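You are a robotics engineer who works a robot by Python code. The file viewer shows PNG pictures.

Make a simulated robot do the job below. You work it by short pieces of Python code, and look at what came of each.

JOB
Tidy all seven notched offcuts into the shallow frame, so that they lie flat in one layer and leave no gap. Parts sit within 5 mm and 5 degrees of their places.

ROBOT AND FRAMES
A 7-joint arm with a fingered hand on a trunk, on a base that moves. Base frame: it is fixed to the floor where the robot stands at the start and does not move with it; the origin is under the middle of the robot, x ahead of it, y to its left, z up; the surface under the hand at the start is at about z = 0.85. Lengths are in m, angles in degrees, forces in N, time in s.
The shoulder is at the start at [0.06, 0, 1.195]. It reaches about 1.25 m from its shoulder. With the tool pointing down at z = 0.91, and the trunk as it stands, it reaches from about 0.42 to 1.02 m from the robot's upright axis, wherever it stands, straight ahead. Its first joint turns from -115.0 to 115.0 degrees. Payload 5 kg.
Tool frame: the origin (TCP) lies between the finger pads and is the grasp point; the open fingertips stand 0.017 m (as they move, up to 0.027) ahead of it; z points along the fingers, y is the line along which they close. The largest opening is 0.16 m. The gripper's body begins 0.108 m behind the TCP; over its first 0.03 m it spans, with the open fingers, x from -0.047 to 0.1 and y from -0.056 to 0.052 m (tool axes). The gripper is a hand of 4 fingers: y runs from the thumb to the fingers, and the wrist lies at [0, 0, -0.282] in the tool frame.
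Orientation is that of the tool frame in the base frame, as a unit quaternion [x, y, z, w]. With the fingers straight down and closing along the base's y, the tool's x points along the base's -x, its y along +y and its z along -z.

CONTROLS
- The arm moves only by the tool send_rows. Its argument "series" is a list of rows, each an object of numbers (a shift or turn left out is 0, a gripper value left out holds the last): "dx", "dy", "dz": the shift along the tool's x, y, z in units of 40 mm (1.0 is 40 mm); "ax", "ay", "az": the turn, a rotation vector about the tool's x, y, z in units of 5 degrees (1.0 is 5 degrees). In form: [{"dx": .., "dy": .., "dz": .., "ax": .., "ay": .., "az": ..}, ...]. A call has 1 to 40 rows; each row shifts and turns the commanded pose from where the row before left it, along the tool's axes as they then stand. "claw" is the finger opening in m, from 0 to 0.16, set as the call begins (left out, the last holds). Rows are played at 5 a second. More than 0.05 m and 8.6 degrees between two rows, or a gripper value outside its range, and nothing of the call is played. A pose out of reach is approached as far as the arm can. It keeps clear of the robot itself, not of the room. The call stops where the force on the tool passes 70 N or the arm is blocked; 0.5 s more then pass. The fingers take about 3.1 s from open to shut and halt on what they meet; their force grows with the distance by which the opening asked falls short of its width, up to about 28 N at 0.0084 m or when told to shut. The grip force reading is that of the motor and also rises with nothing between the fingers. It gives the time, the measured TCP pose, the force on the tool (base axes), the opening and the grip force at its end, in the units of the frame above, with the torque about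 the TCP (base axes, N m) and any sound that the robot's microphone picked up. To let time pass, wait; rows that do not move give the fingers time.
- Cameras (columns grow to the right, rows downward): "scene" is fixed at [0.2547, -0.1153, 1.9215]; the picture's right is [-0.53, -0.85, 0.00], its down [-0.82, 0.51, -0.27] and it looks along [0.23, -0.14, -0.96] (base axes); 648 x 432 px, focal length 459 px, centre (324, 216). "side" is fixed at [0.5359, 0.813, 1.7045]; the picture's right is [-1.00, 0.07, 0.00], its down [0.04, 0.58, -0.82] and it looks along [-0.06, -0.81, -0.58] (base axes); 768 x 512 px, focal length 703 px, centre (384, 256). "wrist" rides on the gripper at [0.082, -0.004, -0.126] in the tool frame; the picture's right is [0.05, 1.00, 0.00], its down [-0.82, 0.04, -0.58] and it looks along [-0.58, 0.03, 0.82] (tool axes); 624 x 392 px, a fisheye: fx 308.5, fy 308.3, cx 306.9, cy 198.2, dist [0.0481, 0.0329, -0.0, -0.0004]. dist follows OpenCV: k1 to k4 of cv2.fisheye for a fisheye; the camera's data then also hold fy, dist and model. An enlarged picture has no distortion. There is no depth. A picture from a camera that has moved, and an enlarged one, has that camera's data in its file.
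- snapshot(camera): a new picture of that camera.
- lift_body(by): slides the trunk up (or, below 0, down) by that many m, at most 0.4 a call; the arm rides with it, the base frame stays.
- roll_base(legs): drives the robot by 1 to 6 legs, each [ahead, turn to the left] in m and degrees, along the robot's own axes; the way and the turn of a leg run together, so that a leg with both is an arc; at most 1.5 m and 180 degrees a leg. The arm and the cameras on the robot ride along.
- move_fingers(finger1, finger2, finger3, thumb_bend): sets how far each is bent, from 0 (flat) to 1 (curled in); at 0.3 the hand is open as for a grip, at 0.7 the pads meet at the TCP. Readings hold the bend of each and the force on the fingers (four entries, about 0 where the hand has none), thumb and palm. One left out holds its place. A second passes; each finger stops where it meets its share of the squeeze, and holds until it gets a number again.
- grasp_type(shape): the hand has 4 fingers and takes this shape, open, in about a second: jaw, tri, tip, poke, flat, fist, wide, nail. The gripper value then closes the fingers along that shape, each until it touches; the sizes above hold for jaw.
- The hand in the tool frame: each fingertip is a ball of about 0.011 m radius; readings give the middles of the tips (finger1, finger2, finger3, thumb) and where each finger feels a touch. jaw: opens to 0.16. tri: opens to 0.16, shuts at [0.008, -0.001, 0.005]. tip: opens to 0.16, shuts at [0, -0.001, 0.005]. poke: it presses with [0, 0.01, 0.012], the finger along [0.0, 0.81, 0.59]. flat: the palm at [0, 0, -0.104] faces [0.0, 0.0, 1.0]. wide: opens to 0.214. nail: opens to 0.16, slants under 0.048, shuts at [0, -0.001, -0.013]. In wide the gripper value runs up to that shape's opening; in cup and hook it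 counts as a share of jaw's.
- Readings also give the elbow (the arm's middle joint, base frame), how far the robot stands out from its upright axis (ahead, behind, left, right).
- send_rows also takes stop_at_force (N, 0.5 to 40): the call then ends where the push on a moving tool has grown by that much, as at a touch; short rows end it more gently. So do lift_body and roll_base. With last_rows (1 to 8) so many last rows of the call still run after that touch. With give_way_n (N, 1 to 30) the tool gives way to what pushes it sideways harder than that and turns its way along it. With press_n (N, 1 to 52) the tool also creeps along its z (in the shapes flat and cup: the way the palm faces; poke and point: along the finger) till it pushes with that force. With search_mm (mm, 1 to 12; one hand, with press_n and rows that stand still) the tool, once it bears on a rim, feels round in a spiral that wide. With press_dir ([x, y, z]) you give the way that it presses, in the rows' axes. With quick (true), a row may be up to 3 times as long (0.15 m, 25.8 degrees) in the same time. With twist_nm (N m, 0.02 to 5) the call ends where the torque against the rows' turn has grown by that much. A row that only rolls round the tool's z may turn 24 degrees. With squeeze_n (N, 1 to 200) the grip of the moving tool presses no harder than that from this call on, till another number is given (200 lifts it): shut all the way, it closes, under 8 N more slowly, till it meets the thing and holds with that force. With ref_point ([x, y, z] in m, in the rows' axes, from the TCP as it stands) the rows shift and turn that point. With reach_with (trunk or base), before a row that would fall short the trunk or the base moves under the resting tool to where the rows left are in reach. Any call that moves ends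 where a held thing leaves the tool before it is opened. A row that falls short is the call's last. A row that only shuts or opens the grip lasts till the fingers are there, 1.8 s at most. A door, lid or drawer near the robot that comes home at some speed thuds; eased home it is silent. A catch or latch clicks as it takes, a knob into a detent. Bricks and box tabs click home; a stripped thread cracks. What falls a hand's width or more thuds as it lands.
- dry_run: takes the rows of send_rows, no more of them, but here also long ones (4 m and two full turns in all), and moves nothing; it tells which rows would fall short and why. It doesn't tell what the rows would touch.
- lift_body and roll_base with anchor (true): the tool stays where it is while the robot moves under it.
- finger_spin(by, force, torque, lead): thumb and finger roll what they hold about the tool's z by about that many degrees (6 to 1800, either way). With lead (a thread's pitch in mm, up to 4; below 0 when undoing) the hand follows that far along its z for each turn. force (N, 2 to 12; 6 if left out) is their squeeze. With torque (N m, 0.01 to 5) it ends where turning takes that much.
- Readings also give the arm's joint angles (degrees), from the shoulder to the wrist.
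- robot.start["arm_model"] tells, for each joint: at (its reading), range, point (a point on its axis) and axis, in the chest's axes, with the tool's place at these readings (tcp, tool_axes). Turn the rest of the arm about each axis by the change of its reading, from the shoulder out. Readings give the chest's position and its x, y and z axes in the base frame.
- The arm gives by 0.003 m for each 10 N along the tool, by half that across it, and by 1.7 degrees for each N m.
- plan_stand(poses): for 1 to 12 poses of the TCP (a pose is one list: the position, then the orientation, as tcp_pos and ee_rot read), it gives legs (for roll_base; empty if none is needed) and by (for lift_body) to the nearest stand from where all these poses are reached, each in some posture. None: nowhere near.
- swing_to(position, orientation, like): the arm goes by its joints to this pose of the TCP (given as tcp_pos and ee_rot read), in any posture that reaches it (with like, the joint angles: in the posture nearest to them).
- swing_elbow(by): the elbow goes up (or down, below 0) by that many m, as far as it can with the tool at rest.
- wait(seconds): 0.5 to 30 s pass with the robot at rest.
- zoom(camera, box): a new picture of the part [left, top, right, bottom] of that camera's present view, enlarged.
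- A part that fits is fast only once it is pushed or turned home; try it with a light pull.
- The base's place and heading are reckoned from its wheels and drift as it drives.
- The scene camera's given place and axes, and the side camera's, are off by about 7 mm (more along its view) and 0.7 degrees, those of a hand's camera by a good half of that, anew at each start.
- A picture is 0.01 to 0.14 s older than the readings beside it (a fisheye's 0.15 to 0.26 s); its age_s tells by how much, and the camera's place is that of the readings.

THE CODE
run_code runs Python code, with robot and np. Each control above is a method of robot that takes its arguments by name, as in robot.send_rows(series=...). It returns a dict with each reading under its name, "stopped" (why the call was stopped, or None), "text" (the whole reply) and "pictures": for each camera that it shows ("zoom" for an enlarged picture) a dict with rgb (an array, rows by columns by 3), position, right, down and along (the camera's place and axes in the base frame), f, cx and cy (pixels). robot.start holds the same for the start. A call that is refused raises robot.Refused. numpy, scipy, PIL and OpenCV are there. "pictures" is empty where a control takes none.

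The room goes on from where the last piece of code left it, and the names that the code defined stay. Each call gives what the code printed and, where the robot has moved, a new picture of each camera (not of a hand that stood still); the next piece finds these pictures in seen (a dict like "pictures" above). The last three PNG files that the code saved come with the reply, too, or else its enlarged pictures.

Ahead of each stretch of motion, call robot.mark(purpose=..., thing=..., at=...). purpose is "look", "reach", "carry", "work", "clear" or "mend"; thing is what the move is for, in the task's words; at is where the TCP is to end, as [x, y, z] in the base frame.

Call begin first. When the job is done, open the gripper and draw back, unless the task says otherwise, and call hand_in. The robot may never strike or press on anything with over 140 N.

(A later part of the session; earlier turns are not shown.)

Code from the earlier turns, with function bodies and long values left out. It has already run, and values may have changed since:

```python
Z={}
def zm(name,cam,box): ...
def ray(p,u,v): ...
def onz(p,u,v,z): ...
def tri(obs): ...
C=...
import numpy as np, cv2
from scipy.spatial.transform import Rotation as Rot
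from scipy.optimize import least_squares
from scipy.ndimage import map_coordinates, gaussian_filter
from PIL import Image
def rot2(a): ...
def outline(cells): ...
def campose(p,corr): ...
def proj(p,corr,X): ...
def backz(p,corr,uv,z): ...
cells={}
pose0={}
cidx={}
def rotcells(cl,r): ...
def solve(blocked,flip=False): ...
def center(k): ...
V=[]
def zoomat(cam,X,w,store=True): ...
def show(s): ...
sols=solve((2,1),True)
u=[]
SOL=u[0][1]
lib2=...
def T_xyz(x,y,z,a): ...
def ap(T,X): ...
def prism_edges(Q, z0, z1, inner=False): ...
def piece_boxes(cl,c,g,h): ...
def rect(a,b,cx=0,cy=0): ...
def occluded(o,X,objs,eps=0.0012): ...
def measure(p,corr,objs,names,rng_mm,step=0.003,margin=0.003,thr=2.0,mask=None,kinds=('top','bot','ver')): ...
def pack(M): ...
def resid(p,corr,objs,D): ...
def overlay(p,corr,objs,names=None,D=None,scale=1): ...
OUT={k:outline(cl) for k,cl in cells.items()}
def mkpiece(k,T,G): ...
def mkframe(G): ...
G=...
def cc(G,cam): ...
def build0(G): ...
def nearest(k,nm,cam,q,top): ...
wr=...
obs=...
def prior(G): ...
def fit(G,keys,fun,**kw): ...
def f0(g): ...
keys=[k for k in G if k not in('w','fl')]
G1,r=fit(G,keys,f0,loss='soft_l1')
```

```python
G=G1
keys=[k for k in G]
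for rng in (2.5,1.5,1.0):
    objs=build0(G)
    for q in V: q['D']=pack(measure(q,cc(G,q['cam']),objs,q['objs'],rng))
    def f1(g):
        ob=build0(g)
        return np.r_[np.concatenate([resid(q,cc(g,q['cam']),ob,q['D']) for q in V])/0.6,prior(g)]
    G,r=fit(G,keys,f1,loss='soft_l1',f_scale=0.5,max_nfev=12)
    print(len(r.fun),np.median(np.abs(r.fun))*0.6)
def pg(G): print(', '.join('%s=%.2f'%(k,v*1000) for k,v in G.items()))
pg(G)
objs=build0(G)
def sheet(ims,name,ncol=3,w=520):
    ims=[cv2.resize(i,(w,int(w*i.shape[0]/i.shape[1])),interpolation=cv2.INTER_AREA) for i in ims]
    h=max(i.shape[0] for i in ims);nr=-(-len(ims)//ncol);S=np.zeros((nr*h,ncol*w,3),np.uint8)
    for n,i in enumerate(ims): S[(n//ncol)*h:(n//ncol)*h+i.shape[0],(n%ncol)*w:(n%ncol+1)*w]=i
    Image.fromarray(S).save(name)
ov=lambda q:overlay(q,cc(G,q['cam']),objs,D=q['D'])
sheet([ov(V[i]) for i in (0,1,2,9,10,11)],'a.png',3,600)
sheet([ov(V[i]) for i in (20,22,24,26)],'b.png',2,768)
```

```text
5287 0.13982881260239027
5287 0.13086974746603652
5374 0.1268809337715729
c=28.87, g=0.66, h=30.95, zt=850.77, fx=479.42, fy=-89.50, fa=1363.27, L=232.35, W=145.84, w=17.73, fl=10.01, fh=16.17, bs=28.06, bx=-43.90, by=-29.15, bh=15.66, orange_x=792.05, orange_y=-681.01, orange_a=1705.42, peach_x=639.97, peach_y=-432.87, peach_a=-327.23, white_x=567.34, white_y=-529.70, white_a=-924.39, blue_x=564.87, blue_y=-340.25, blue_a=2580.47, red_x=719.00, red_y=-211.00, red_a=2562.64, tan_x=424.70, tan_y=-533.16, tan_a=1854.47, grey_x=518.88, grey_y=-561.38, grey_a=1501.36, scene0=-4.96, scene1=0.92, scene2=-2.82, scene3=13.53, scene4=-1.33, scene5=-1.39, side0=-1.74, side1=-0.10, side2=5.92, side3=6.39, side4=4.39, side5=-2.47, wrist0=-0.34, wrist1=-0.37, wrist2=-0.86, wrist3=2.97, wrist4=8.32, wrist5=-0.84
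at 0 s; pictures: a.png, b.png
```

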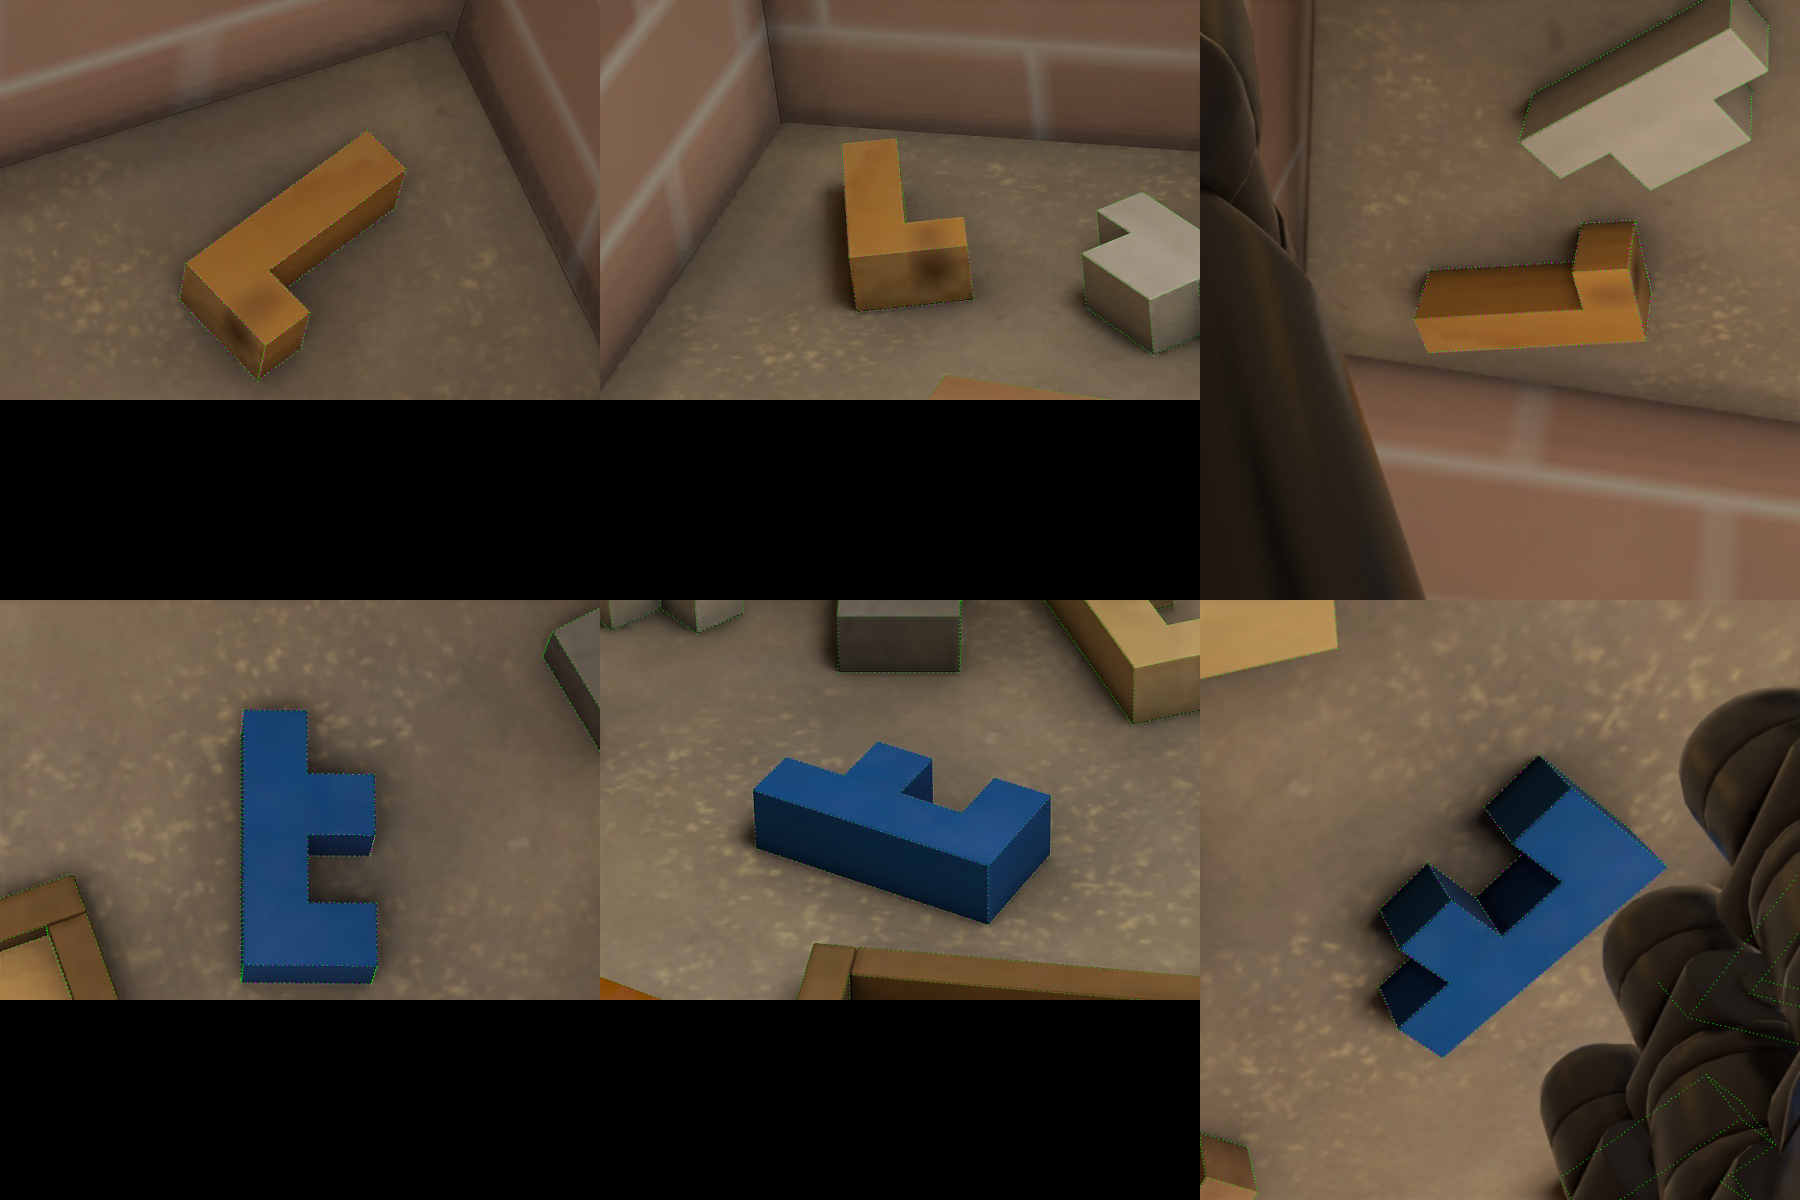

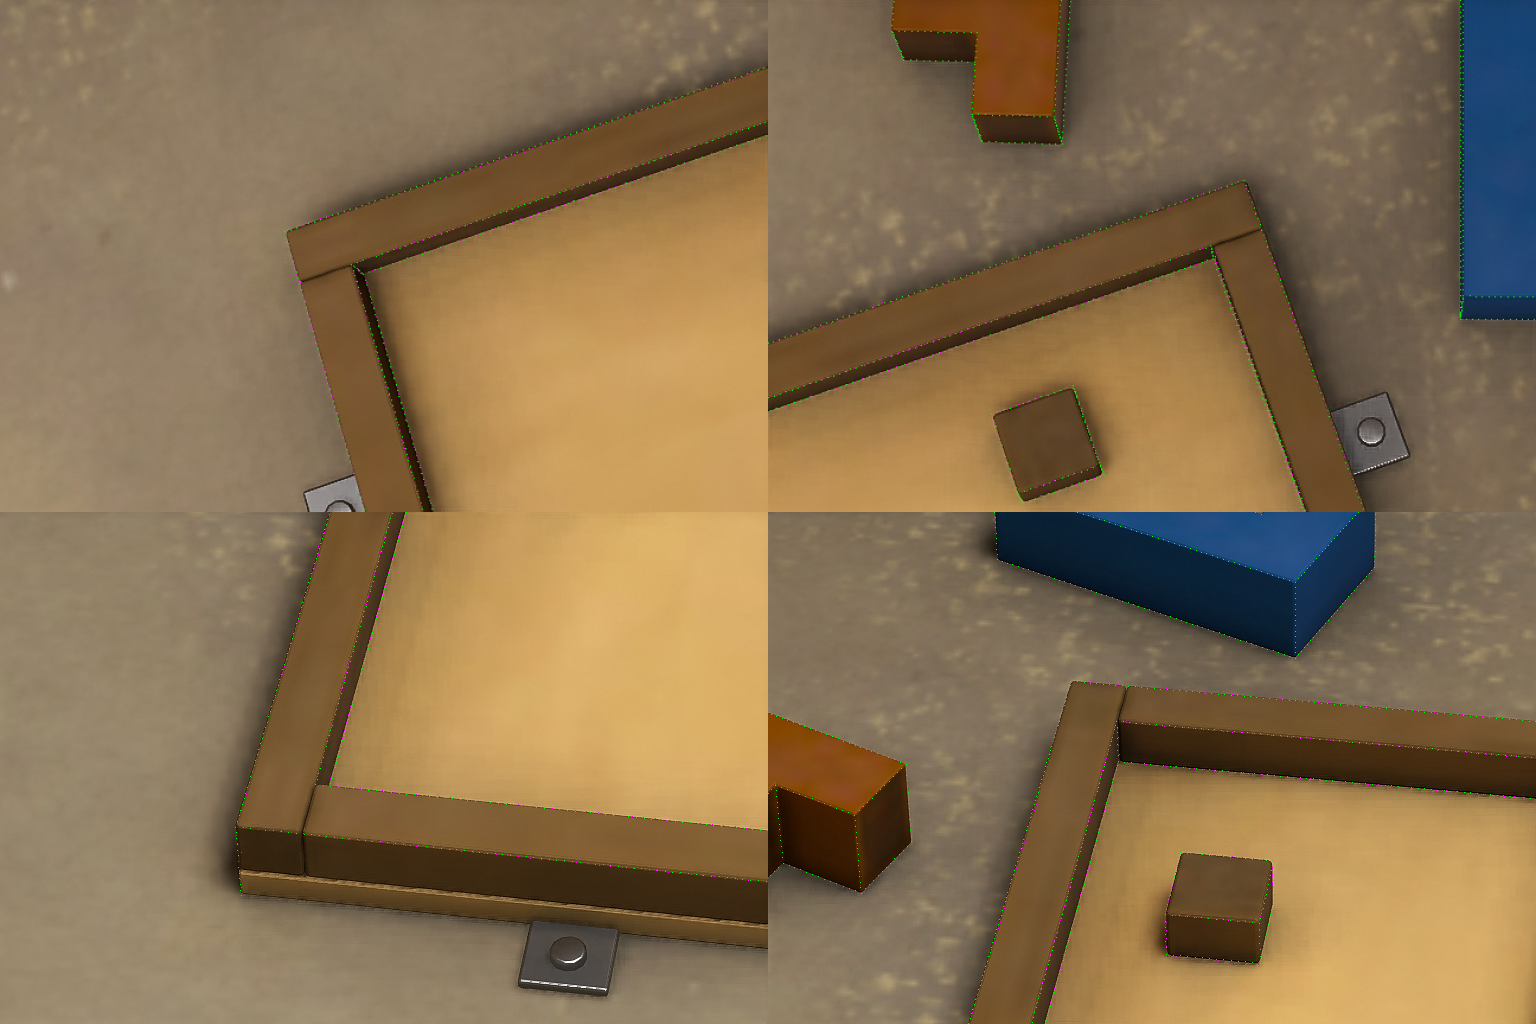

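```python
print('walls',backz(V[1],cc(G,'side'),np.array([[180,122],[600,151],[0,385]])*768/600,G['zt']))
lib3=r'''
def pose_of(r):
    T=np.eye(4);T[:3,:3]=Rot.from_quat(r['ee_rot']).as_matrix();T[:3,3]=r['tcp_pos'];return T
def Rdown(psi,tilt=0.):
    a=np.radians(psi);R=np.array([[np.cos(a),np.sin(a),0],[np.sin(a),-np.cos(a),0],[0,0,-1.]])
    return R@Rot.from_rotvec([0,np.radians(tilt),0]).as_matrix()
def mkT(p,R):
    T=np.eye(4);T[:3,:3]=R;T[:3,3]=p;return T
def yaw_of(T,near=None):
    y=T[:3,1];a=np.degrees(np.arctan2(y[1],y[0]))+90
    if near is not None: a=near+(a-near+180)%360-180
    return a
def rows_of(T0,Ts):
    rows=[];A=T0
    for B in Ts:
        D=np.linalg.inv(A)@B;d=D[:3,3]/0.04;w=np.degrees(Rot.from_matrix(D[:3,:3]).as_rotvec())/5
        rows.append(dict(zip(('dx','dy','dz','ax','ay','az'),[float(round(x,5)) for x in np.r_[d,w]])));A=B
    return rows
def curve(W,rad=0.04,n=600):
    W=[np.array(w,float) for w in W];P=[W[0]]
    for i in range(1,len(W)-1):
        a,b=W[i-1]-W[i],W[i+1]-W[i];la,lb=np.linalg.norm(a),np.linalg.norm(b)
        ra=min(rad,la*(0.6 if i==1 else 0.5));rb=min(rad,lb*(0.6 if i==len(W)-2 else 0.5))
        A=W[i]+a/la*ra;B=W[i]+b/lb*rb
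        P+=[(1-t)**2*A+2*t*(1-t)*W[i]+t*t*B for t in np.linspace(0,1,25)]
    P.append(W[-1]);P=np.array(P);L=np.r_[0,np.cumsum(np.linalg.norm(np.diff(P,axis=0),axis=1)+1e-9)]
    s=np.linspace(0,L[-1],n);return np.stack([np.interp(s,L,P[:,k]) for k in range(3)],1),s
def path(T0,W,R1=None,turn=None,s0=0.,s1=0.,rad=0.04,v=0.04,w=8.0,ease=2.5,Rf=None):
    # W: waypoints after the start; turn: yaw about base z in degrees (may pass 180); turning is done between s0 from start and s1 from end
    P,s=curve([T0[:3,3]]+list(W),rad);R0=T0[:3,:3]
    f=np.clip((s-s0)/max(s[-1]-s0-s1,1e-6),0,1);f=0.5*f+0.5*(3*f*f-2*f**3)
    if Rf is None:
        if R1 is None: R1=R0
        tn=np.radians(turn or 0.);rem=Rot.from_matrix((Rot.from_rotvec([0,0,tn]).as_matrix()@R0).T@R1).as_rotvec()
        Rf=lambda t: Rot.from_rotvec([0,0,tn*t]).as_matrix()@R0@Rot.from_rotvec(rem*t).as_matrix()
    Rs=Rot.from_matrix(np.array([Rf(t) for t in f]));da=np.degrees((Rs[:-1].inv()*Rs[1:]).magnitude())
    tau=np.r_[0,np.cumsum(np.maximum(np.diff(s)/v,da/w)+1e-9)];tot=tau[-1]
    e=min(ease,max(tot,1.0));N=max(2,int(np.ceil(tot+e)))
    k=np.arange(N)+0.5;sp=np.minimum(1,np.minimum(k,N-k)/e);q=np.cumsum(sp)/sp.sum()*tot
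    ix=np.interp(q,tau,np.arange(len(s)))
    return [mkT([np.interp(i,np.arange(len(s)),P[:,c]) for c in range(3)],Rf(np.interp(i,np.arange(len(s)),f))) for i in ix]
ST={'r':robot.start}
def brief(r):
    T=pose_of(r)
    print('t',r['time'],'stop',r['stopped'],'tcp',T[:3,3],'yaw %.2f'%yaw_of(T),'z',T[:3,2],'F',r['ft_force'],'M',r['ft_torque'],'w',r['grip_width'],'gf',r['grip_force'])
    print('  q',r['joint angles'],'elbow',r['elbow'],'chest',r['chest position'],'ff',r['finger forces']);print('  tips',r['fingertips'])
def go(Ts,claw=None,T0=None,extra=0,**kw):
    if T0 is None: T0=pose_of(ST['r'])
    rows=rows_of(T0,Ts)+[{'dx':0.} for _ in range(extra)]
    if claw is not None: rows[0]['claw']=float(claw)
    r=robot.send_rows(series=rows,**kw);ST['r']=r;brief(r)
    if Ts:
        E=pose_of(r);print('  rows',len(rows),'err mm',(E[:3,3]-Ts[-1][:3,3])*1000,'deg',np.degrees(Rot.from_matrix(E[:3,:3]@Ts[-1][:3,:3].T).as_rotvec()))
    return r
def dry(Ts,T0=None):
    if T0 is None: T0=pose_of(ST['r'])
    print(robot.dry_run(series=rows_of(T0,Ts))['text'])
def mark(p,t,at): robot.mark(purpose=p,thing=t,at=[float(round(x,4)) for x in at])
'''
open('lib3.py','w').write(lib3);exec(lib3)
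def Tpiece0(k): return T_xyz(G[k+'_x'],G[k+'_y'],G['zt'],G[k+'_a'])
def Tgoal(k):
    s,r_,a,b,m=SOL[k];c=G['c']
    T=T_xyz(G['fx'],G['fy'],G['zt']+G['fl'],G['fa'])@T_xyz((a-4)*c,(b-2.5)*c,0,r_*np.pi/2)
    if m: T=T@np.array([[-1,0,0,0],[0,1,0,0],[0,0,-1,G['h']],[0,0,0,1.]])
    return T
c=G['c']
pb=ap(Tpiece0('blue'),[1.6*c,c,0.04])[0];pg_=ap(Tgoal('blue'),[1.6*c,c,0.07])[0];print(pb,pg_)
T0=pose_of(ST['r']);A=path(T0,[pb+[0,0,0.06]],Rdown(147.85),turn=147.85-180)
B=path(A[-1],[pg_],Rdown(258.1),turn=110.25)
dry(A+B)
```

```text
walls [[ 0.8364 -0.7631  0.8508]
 [ 0.6117 -0.7164  0.8508]
 [ 0.89   -0.5103  0.8508]]
[ 0.5104 -0.3401  0.8908] [ 0.4513 -0.0128  0.9308]
every row is in reach
fingertips at the last pose, as now bent (base frame): [[0.356, -0.024, 0.923], [0.362, 0.006, 0.923], [0.368, 0.035, 0.923], [0.54, -0.032, 0.926]]
at 0 s; pictures: scene, wrist, side
```

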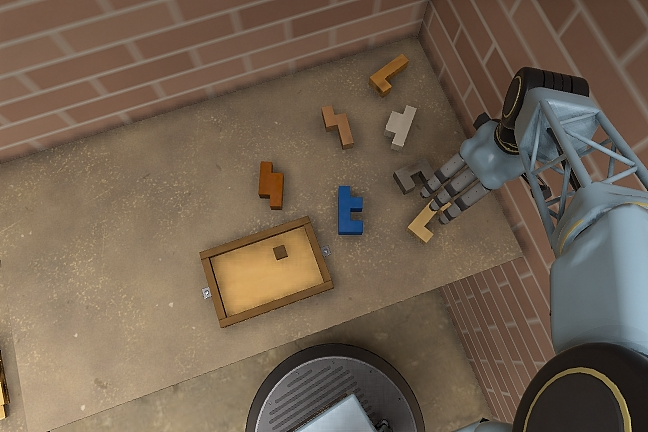

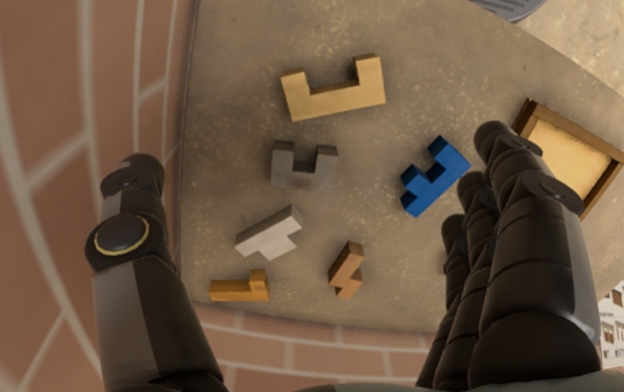

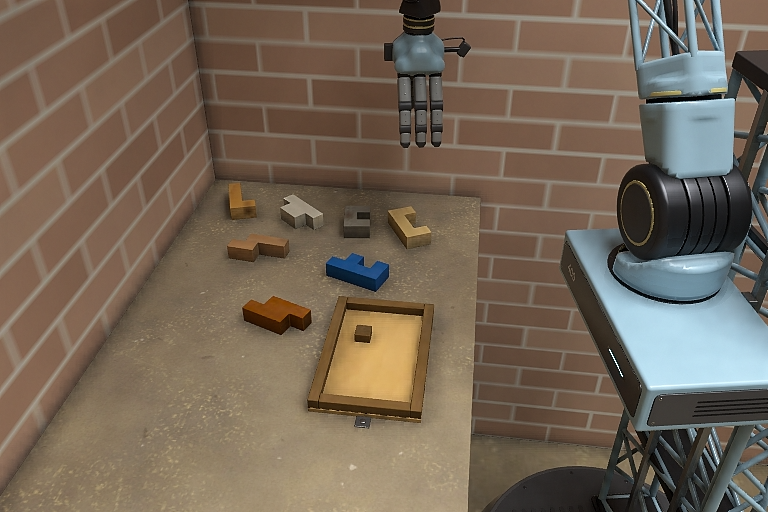

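```python
mark('reach','blue offcut',[pb[0],pb[1],0.892])
T0=pose_of(ST['r'])
A=path(T0,[[pb[0],pb[1],1.0],[pb[0],pb[1],0.945]],Rdown(147.85),turn=147.85-180,s1=0.02,rad=0.08,v=0.035)
r=go(A,claw=0.08)
print(r['text'])
```

```text
Traceback (most recent call last):
  File "code11", line 5, in <module>
    r=go(A,claw=0.08)
Refused: a row must be an object with the names that the interface gives
at 0 s; pictures: none, as the robot has not moved
```

```python
def go(Ts,claw=None,T0=None,extra=0,**kw):
    if T0 is None: T0=pose_of(ST['r'])
    rows=rows_of(T0,Ts)+[{'dx':0.} for _ in range(extra)]
    if claw is not None: kw['claw']=float(claw)
    r=robot.send_rows(series=rows,**kw);ST['r']=r;brief(r)
    if Ts:
        E=pose_of(r);print('  rows',len(rows),'err mm',(E[:3,3]-Ts[-1][:3,3])*1000,'deg',np.degrees(Rot.from_matrix(E[:3,:3]@Ts[-1][:3,:3].T).as_rotvec()))
    return r
r=go(A,claw=0.08)
print(r['text'],r['pictures'].keys())
```

```text
t 2.7 stop None tcp [ 0.5115 -0.3413  0.9451] yaw 148.09 z [ 0.0011  0.0038 -1.    ] F [0.4, 0.2, -0.1] M [-0.04, -0.04, 0.02] w 0.08 gf 0.2
  q [53.7, 32.5, 20.1, 118.4, -19.9, 32.2, -77.6] elbow [0.2491, -0.2338, 1.5951] chest [-0.0, -0.0005, 1.195] ff [0.0, 0.0, 0.0, 0.0, 0.0, 0.1]
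  tips [[0.0301, 0.0499, 0.0059], [0.0004, 0.0502, 0.0058], [-0.0302, 0.0507, 0.0062], [-0.0001, -0.0534, 0.0037]]
  rows 11 err mm [ 1.1004 -1.1858  0.1   ] deg [ 0.2201 -0.0634  0.2435]
time: 2.7
tcp_pos: [0.5115, -0.3413, 0.9451]
ee_rot: [0.275, 0.962, 0.002, 0.0]
ft_force: [0.4, 0.2, -0.1]
ft_torque: [-0.04, -0.04, 0.02]
grip_width: 0.08
grip_force: 0.2
shape: jaw
bend: [0.5, 0.5, 0.5, 0.5]
finger forces: [0.0, 0.0, 0.0, 0.0, 0.0, 0.1]
fingertips: [[0.0301, 0.0499, 0.0059], [0.0004, 0.0502, 0.0058], [-0.0302, 0.0507, 0.0062], [-0.0001, -0.0534, 0.0037]]
joint angles: [53.7, 32.5, 20.1, 118.4, -19.9, 32.2, -77.6]
elbow: [0.2491, -0.2338, 1.5951]
joints allow a turn about the tool's z of: [320.0, -130.0]
trunk travel left (down, up): [-0.55, 0.44]
robot x, y, heading: [-0.0017, 0.0017, -0.0]
stands out: [0.594, 0.31, 0.35, 0.428]
chest position: [-0.0, -0.0005, 1.195]
chest axes: [[1.0, 0.0001, 0.0001], [-0.0001, 1.0, 0.0002], [-0.0001, -0.0002, 1.0]] dict_keys([])
at 3 s; pictures: scene, wrist, side
```

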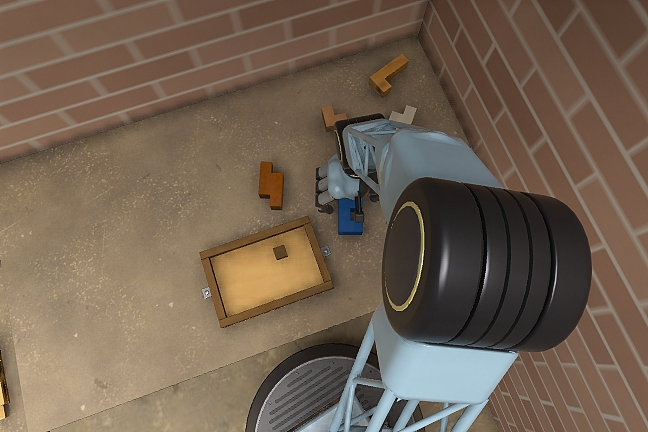

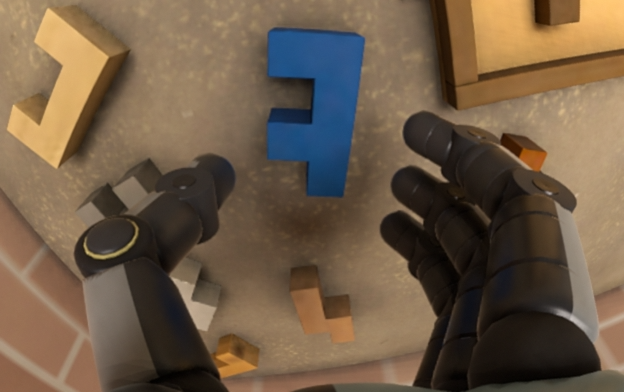

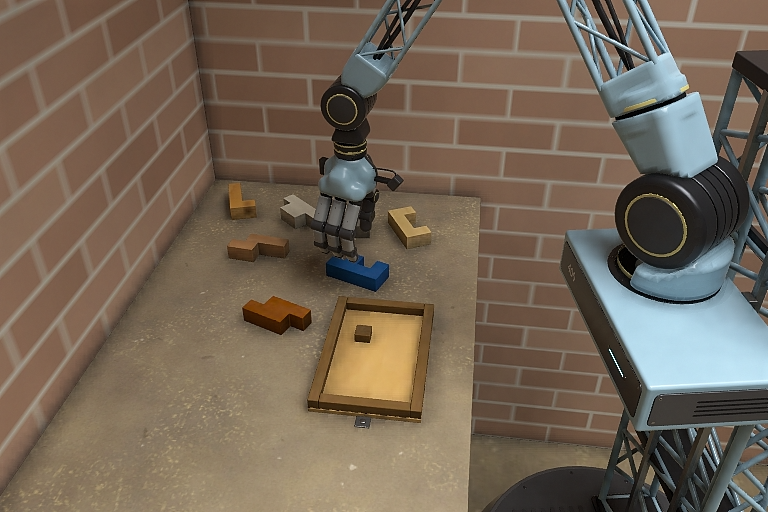

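```python
def handmask(r):
    T=pose_of(r);caps=[]
    for i,t in enumerate(r['fingertips']):
        t=np.array(t);s=-1 if i==3 else 1
        k=t+[0,s*0.024,-0.018];m=np.array([t[0],t[1]*0.6+s*0.045,-0.05]);b=np.array([t[0],s*0.042,-0.11])
        caps+=[(t,k,0.0135),(k,m,0.017),(m,b,0.02)]
    caps=[(ap(T,a)[0],ap(T,b)[0],rr) for a,b,rr in caps]
    body=[(ap(T,[0,0,-0.145])[0],ap(T,[0,0,-0.15])[0],0.062),(ap(T,[0,0,-0.15])[0],ap(T,[0,0,-0.29])[0],0.055),(ap(T,[0.05,0,-0.14])[0],ap(T,[0.09,0,-0.135])[0],0.024),
          (ap(T,[0,0,-0.29])[0],np.array(r['elbow']),0.06),(np.array(r['elbow']),np.array(r['elbow'])+1e-3,0.11),(np.array(r['elbow']),np.array(r['chest position'])+[0.06,0,0],0.08)]
    def mask(o,X):
        occ=np.zeros(len(X),bool);d=X-o;L=np.linalg.norm(d,axis=1);d=d/L[:,None]
        for a,b,rr in caps+(body if np.linalg.norm(o-T[:3,3])>0.3 else []):
            n=max(2,int(np.linalg.norm(b-a)/(rr*0.5)))
            for q in a+np.linspace(0,1,n)[:,None]*(b-a):
                t=np.clip(d@(q-o),0,L);occ|=np.linalg.norm(o+d*t[:,None]-q,axis=1)<rr
        return occ
    return mask
NP=[0]
def snap():
    NP[0]+=1;S={}
    for cam in ('scene','side','wrist'):
        r=robot.snapshot(camera=cam);S[cam]=r['pictures'][cam]
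    S['r']=r;S['id']=NP[0];S['mask']=handmask(r if 'fingertips' in r else ST['r']);return S
def zoomS(S,cam,X,w,names):
    p=S[cam];u_,v_=proj(p,cc(G,cam),X)[0];H,W=p['rgb'].shape[:2];h=w*H/W if cam!='wrist' else w
    l=min(max(u_-w/2,0),W-w);t=min(max(v_-h/2,0),H-h)
    q=robot.zoom(camera=cam,box=[int(l),int(t),int(l+w),int(t+h)])['pictures']['zoom'];q['cam']=cam;q['objs']=names;q['pid']=S['id'];q['mask']=S['mask'];q['full']=p
    return q
S=snap();print(S['r']['text']);print({a:b for a,b in S['wrist'].items() if a!='rgb'})
V1=[zoomS(S,'wrist',center('blue')+[0,0,0.015],200,['blue']),zoomS(S,'wrist',center('tan'),170,['tan']),zoomS(S,'wrist',center('peach'),110,['peach']),zoomS(S,'wrist',[0.5,-0.17,0.87],190,['frame','block'])]
for q in V1: print({a:b for a,b in q.items() if a in('position','along','right','f','cx','cy')},q['rgb'].shape)
sheet([overlay(q,cc(G,'wrist'),objs) for q in V1],'a.png',2,624)
```

```text
taken
{'position': array([ 0.4381, -0.3019,  1.0709]), 'right': array([0.484 , 0.875 , 0.0047]), 'down': array([ 0.7123, -0.397 ,  0.5789]), 'along': array([ 0.5083, -0.2768, -0.8155]), 'f': 308.5, 'cx': 306.9, 'cy': 198.2, 'fy': 308.3, 'dist': array([ 0.0481,  0.0329, -0.    , -0.0004]), 'model': 'fisheye', 'age_s': 0.167}
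{'position': array([ 0.4381, -0.3019,  1.0709]), 'right': array([0.484 , 0.875 , 0.0047]), 'along': array([ 0.5083, -0.2768, -0.8155]), 'f': 850.6, 'cx': 334.6, 'cy': 545.0} (624, 624, 3)
{'position': array([ 0.4381, -0.3019,  1.0709]), 'right': array([0.484 , 0.875 , 0.0047]), 'along': array([ 0.5083, -0.2768, -0.8155]), 'f': 582.2, 'cx': 897.7, 'cy': 610.4} (624, 624, 3)
{'position': array([ 0.4381, -0.3019,  1.0709]), 'right': array([0.484 , 0.875 , 0.0047]), 'along': array([ 0.5083, -0.2768, -0.8155]), 'f': 1529.8, 'cx': 244.9, 'cy': -264.7} (624, 624, 3)
{'position': array([ 0.4381, -0.3019,  1.0709]), 'right': array([0.484 , 0.875 , 0.0047]), 'along': array([ 0.5083, -0.2768, -0.8155]), 'f': 532.1, 'cx': -212.7, 'cy': 588.4} (624, 624, 3)
at 3 s; pictures: a.png
```

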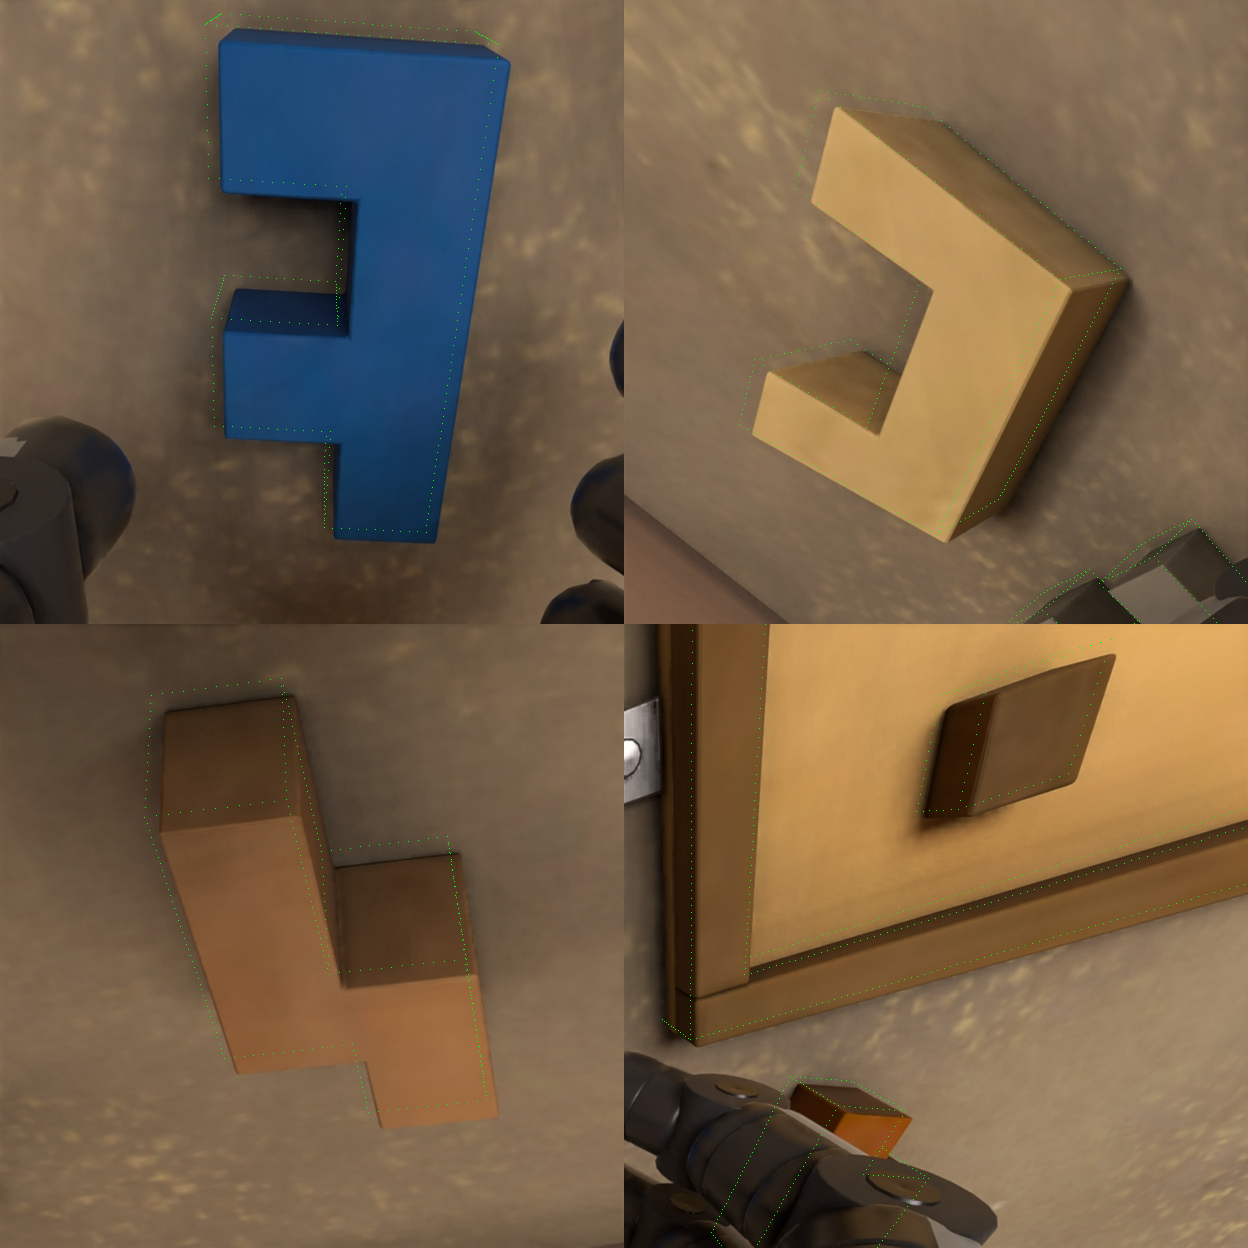

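```python
for q in V: q['pid']=0;q['mask']=handmask(robot.start)
def addpose(G,pid):
    for i in range(6): G.setdefault('p%d_%d'%(pid,i),0.)
addpose(G,0);addpose(G,1)
def vc(G,q):
    x=cc(G,q['cam'])
    if q['cam']=='wrist':
        d=np.array([G.get('p%d_%d'%(q['pid'],i),0.) for i in range(6)])
        x=x+np.r_[d[:3]+np.cross(d[3:],[0,0,-0.15]),d[3:]]
    return x
def pprior(G): return np.array([v/(0.0005 if int(k[-1])<3 else 0.002) for k,v in G.items() if k[0]=='p' and k[1].isdigit()])
# coarse: per-view shift first
def refit_view(qs,G,objs,rngs=(5,3,1.5)):
    ks=['p%d_%d'%(qs[0]['pid'],i) for i in range(6)]
    for rng in rngs:
        for q in qs: q['D']=pack(measure(q,vc(G,q),objs,q['objs'],rng,mask=q['mask']))
        G,r=fit(G,ks,lambda g:np.r_[np.concatenate([resid(q,vc(g,q),objs,q['D']) for q in qs])/0.6,[g[k]/0.01 for k in ks]],loss='soft_l1',f_scale=0.5)
    print('view fit',len(r.fun),np.median(np.abs(r.fun))*0.6,[round(G[k]*1000,2) for k in ks])
    return G
G=refit_view(V1,G,objs)
VV=V+V1
def bundle(G,VV,keys,build,rngs=(1.0,),extra=None,nfev=15):
    for rng in rngs:
        objs=build(G)
        for q in VV: q['D']=pack(measure(q,vc(G,q),objs,q['objs'],rng,mask=q['mask']))
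        def f1(g):
            ob=build(g)
            e=np.concatenate([resid(q,vc(g,q),ob,q['D']) for q in VV])
            e=np.sign(e)*np.sqrt(2*(np.sqrt(1+(e/0.25)**2)-1))*0.25/0.6
            return np.r_[e,prior(g),pprior(g),extra(g) if extra else []]
        G,r=fit(G,keys,f1,max_nfev=nfev)
        print(len(r.fun),np.median(np.abs(r.fun))*0.6)
    return G,r
G,r=bundle(G,VV,list(G),build0,(1.0,1.0));pg(G)
sd=np.sqrt(np.diag(np.linalg.inv(r.jac.T@r.jac)));print({k:round(float(s),2) for k,s in zip(G,sd) if k in('c','zt','blue_x','blue_y','fx','fy','wrist0','wrist1','wrist2')})
objs=build0(G)
sheet([overlay(q,vc(G,q),objs,D=q['D']) for q in V1],'a.png',2,624)
```

```text
view fit 768 0.203513054401862 [np.float64(-2.4), np.float64(-2.58), np.float64(-0.49), np.float64(4.68), np.float64(-1.97), np.float64(-0.0)]
5998 0.11897254029540438
6035 0.12049231399977112
c=28.94, g=0.65, h=30.98, zt=849.55, fx=482.13, fy=-92.41, fa=1362.70, L=232.86, W=146.10, w=17.83, fl=9.82, fh=16.07, bs=27.99, bx=-43.70, by=-29.00, bh=16.01, orange_x=795.09, orange_y=-685.02, orange_a=1705.15, peach_x=642.76, peach_y=-436.25, peach_a=-328.43, white_x=569.93, white_y=-533.24, white_a=-924.99, blue_x=567.60, blue_y=-343.46, blue_a=2580.00, red_x=722.11, red_y=-214.08, red_a=2562.36, tan_x=427.06, tan_y=-536.64, tan_a=1853.96, grey_x=521.30, grey_y=-565.02, grey_a=1499.85, scene0=-2.45, scene1=-1.48, scene2=-2.39, scene3=14.42, scene4=-2.42, scene5=-0.83, side0=-5.04, side1=-0.74, side2=6.19, side3=6.44, side4=4.80, side5=-2.02, wrist0=-3.62, wrist1=0.29, wrist2=1.08, wrist3=4.23, wrist4=5.94, wrist5=-0.28, p0_0=0.15, p0_1=0.64, p0_2=-0.37, p0_3=-1.67, p0_4=1.87, p0_5=-0.07, p1_0=-0.34, p1_1=-0.63, p1_2=0.39, p1_3=2.84, p1_4=0.18, p1_5=-0.01
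{'c': 0.07, 'zt': 2.49, 'fx': 1.4, 'fy': 1.61, 'blue_x': 1.18, 'blue_y': 1.21, 'wrist0': 1.22, 'wrist1': 1.61, 'wrist2': 2.25}
at 3 s; pictures: a.png
```

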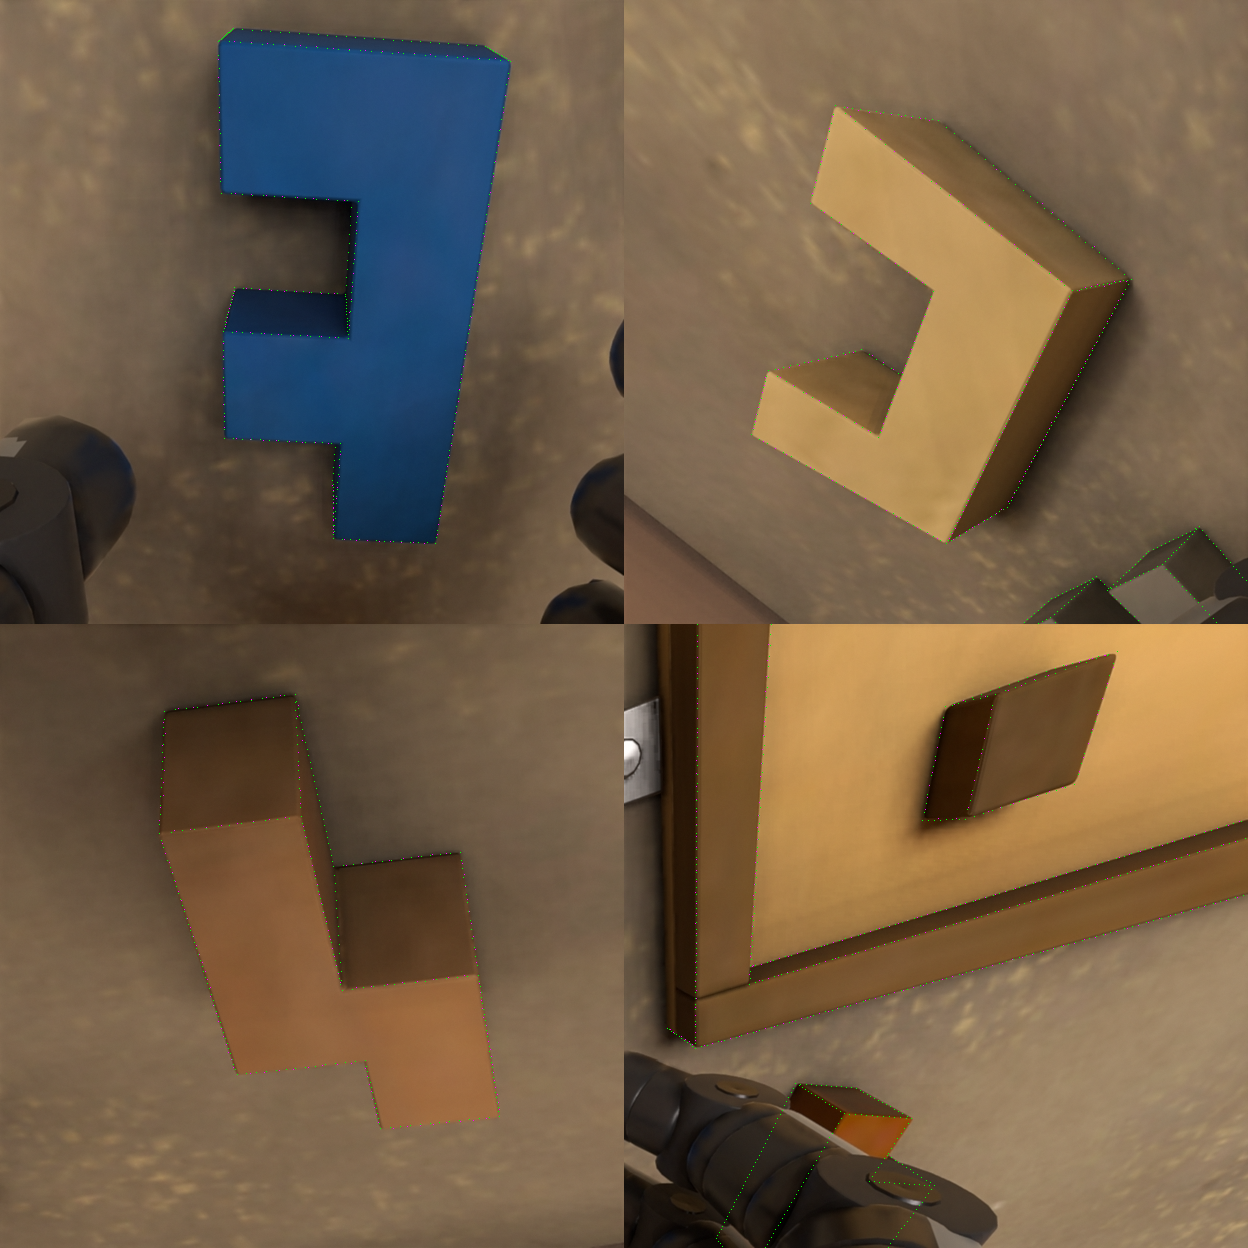

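```python
def ballpts(q,corr,Cw,rad=0.011,n=90):
    o,R=campose(q,corr);d=Cw-o;L=np.linalg.norm(d);d/=L
    a=np.cross(d,R[:,1]);a/=np.linalg.norm(a);b=np.cross(d,a);th=np.linspace(0,2*np.pi,n,endpoint=False)
    X=Cw-d*rad*rad/L+rad*np.sqrt(1-(rad/L)**2)*(np.cos(th)[:,None]*a+np.sin(th)[:,None]*b)
    return proj(q,corr,X)
T=pose_of(ST['r']);ims=[];VB=[]
for t in ST['r']['fingertips']:
    Cw=ap(T,t)[0];q=zoomS(S,'wrist',Cw,110,[]);VB.append(q);im=q['rgb'].copy();im=(255*(im/255.)**0.6).astype(np.uint8)
    for x,y in ballpts(q,cc(G,'wrist'),Cw): cv2.circle(im,(int(x),int(y)),1,(0,255,0),-1)
    ims.append(im)
sheet(ims,'a.png',2,624)
```

```text
at 3 s; pictures: a.png
```

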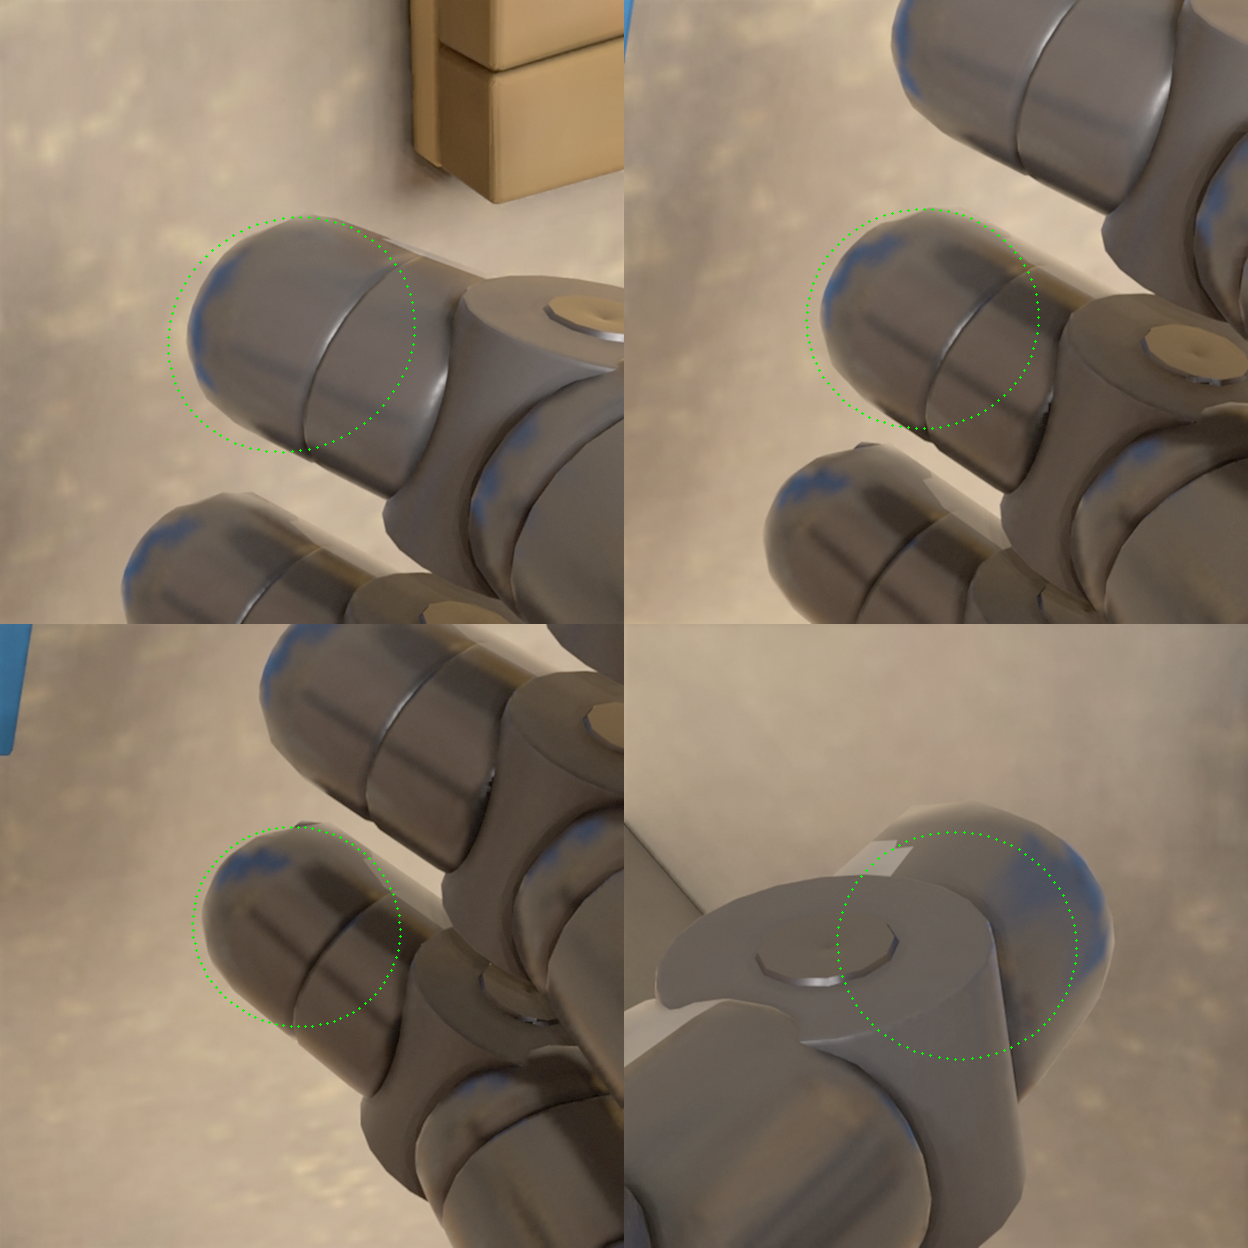

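```python
def ball_meas(q,corr,Cw,rad,sel):
    P=ballpts(q,corr,Cw,rad);c0=P.mean(0);im=np.stack([gaussian_filter(np.sqrt(q['rgb'][...,c].astype(float))*16,1.5) for c in range(3)])
    out=[]
    for p in P:
        d=p-c0;a=np.degrees(np.arctan2(d[1],d[0]))%360
        if not sel(a): continue
        d/=np.linalg.norm(d);s=np.arange(-28,28,0.5);Q=p+s[:,None]*d-0.5
        pr=np.stack([map_coordinates(im[c],[Q[:,1],Q[:,0]],order=1) for c in range(3)],1).sum(1)
        g=pr[2:]-pr[:-2];out.append(p+s[1:-1][np.argmax(g)]*d)
    return np.array(out)
BALLS=[]
for i,(q,t) in enumerate(zip(VB,ST['r']['fingertips'])):
    Cw=ap(T,t)[0];rad=0.013 if i==3 else 0.011
    uv=ball_meas(q,cc(G,'wrist'),Cw,rad,(lambda a:a>275 or a<25) if i==3 else (lambda a:125<a<255))
    BALLS.append((q,Cw,rad,uv))
def ballres(g,raw=False):
    out=[]
    for q,Cw,rad,uv in BALLS:
        o,R=campose(q,cc(g,'wrist'));d=np.c_[(uv-[q['cx'],q['cy']])/q['f'],np.ones(len(uv))]@R.T;d/=np.linalg.norm(d,axis=1)[:,None]
        e=(np.linalg.norm(np.cross(d,Cw-o),axis=1)-rad)*1000
        out.append(e if raw else e/(0.25*np.sqrt(len(e))))
    return out if raw else np.concatenate(out)
G,r=bundle(G,VV,list(G),build0,(1.0,),extra=ballres);pg(G)
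print([ (e.mean().round(2),e.std().round(2)) for e in ballres(G,True)])
sd=np.sqrt(np.diag(np.linalg.inv(r.jac.T@r.jac)));print({k:round(float(s),2) for k,s in zip(G,sd) if k in('c','zt','blue_x','blue_y','fx','fy','wrist0','wrist1','wrist2')})
```

```text
6163 0.11935313726690013
c=28.90, g=0.65, h=30.94, zt=849.27, fx=482.07, fy=-94.21, fa=1364.21, L=232.57, W=145.92, w=17.81, fl=9.81, fh=16.05, bs=27.94, bx=-43.63, by=-28.96, bh=16.00, orange_x=795.52, orange_y=-685.62, orange_a=1706.66, peach_x=643.01, peach_y=-437.39, peach_a=-326.92, white_x=570.42, white_y=-534.37, white_a=-923.48, blue_x=567.80, blue_y=-344.82, blue_a=2581.47, red_x=721.93, red_y=-215.38, red_a=2563.76, tan_x=427.73, tan_y=-537.97, tan_a=1855.46, grey_x=521.90, grey_y=-566.17, grey_a=1501.36, scene0=-0.87, scene1=-2.28, scene2=-0.46, scene3=14.45, scene4=-2.76, scene5=-2.28, side0=-3.75, side1=-1.34, side2=9.37, side3=6.45, side4=3.57, side5=-2.88, wrist0=-5.09, wrist1=0.68, wrist2=2.14, wrist3=4.14, wrist4=6.79, wrist5=-1.80, p0_0=0.07, p0_1=0.45, p0_2=-0.40, p0_3=-1.47, p0_4=1.81, p0_5=0.18, p1_0=-0.12, p1_1=-0.49, p1_2=0.37, p1_3=2.94, p1_4=0.24, p1_5=0.31
[(np.float64(-0.3), np.float64(0.12)), (np.float64(-0.06), np.float64(0.19)), (np.float64(0.21), np.float64(0.19)), (np.float64(0.01), np.float64(0.21))]
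{'c': 0.06, 'zt': 0.87, 'fx': 0.79, 'fy': 0.77, 'blue_x': 0.66, 'blue_y': 0.47, 'wrist0': 0.32, 'wrist1': 0.31, 'wrist2': 0.68}
at 3 s; pictures: none, as the robot has not moved
```

```python
c=G['c']
def grasp_pose(Tp,gx,gy,rev=False,dz=-0.0005):
    p=ap(Tp,[gx*G['c'],gy*G['c'],0])[0];p[2]=G['zt']+G['h']+dz
    yv=-Tp[:3,1]*(-1 if rev else 1)
    return mkT(p,Rdown(np.degrees(np.arctan2(yv[1],yv[0]))+90))
Tg=grasp_pose(Tpiece0('blue'),1.55,1.0);print(Tg[:3,3],yaw_of(Tg))
mark('reach','blue offcut',Tg[:3,3])
T0=pose_of(ST['r'])
r=go(path(T0,[Tg[:3,3]+[0,0,0.03],Tg[:3,3]],Tg[:3,:3],s1=0.02,v=0.02,ease=2))
```

```text
[ 0.5145 -0.3455  0.8797] 147.90713628638105
t 4.4 stop None tcp [ 0.5122 -0.3435  0.8798] yaw 148.20 z [-0.0011 -0.0038 -1.    ] F [0.2, 0.1, -0.1] M [-0.01, -0.01, 0.01] w 0.08 gf 0.1
  q [50.1, 38.9, 15.8, 117.9, -23.4, 26.1, -74.5] elbow [0.2939, -0.26, 1.557] chest [0.0001, -0.0004, 1.195] ff [0.1, 0.1, 0.0, 0.1, 0.0, 0.0]
  tips [[0.0301, 0.0499, 0.0059], [0.0004, 0.0502, 0.0058], [-0.0302, 0.0507, 0.0062], [-0.0001, -0.0534, 0.0037]]
  rows 6 err mm [-2.2938  2.0091  0.0891] deg [-0.2202  0.0633  0.2965]
at 4 s; pictures: scene, wrist, side
```

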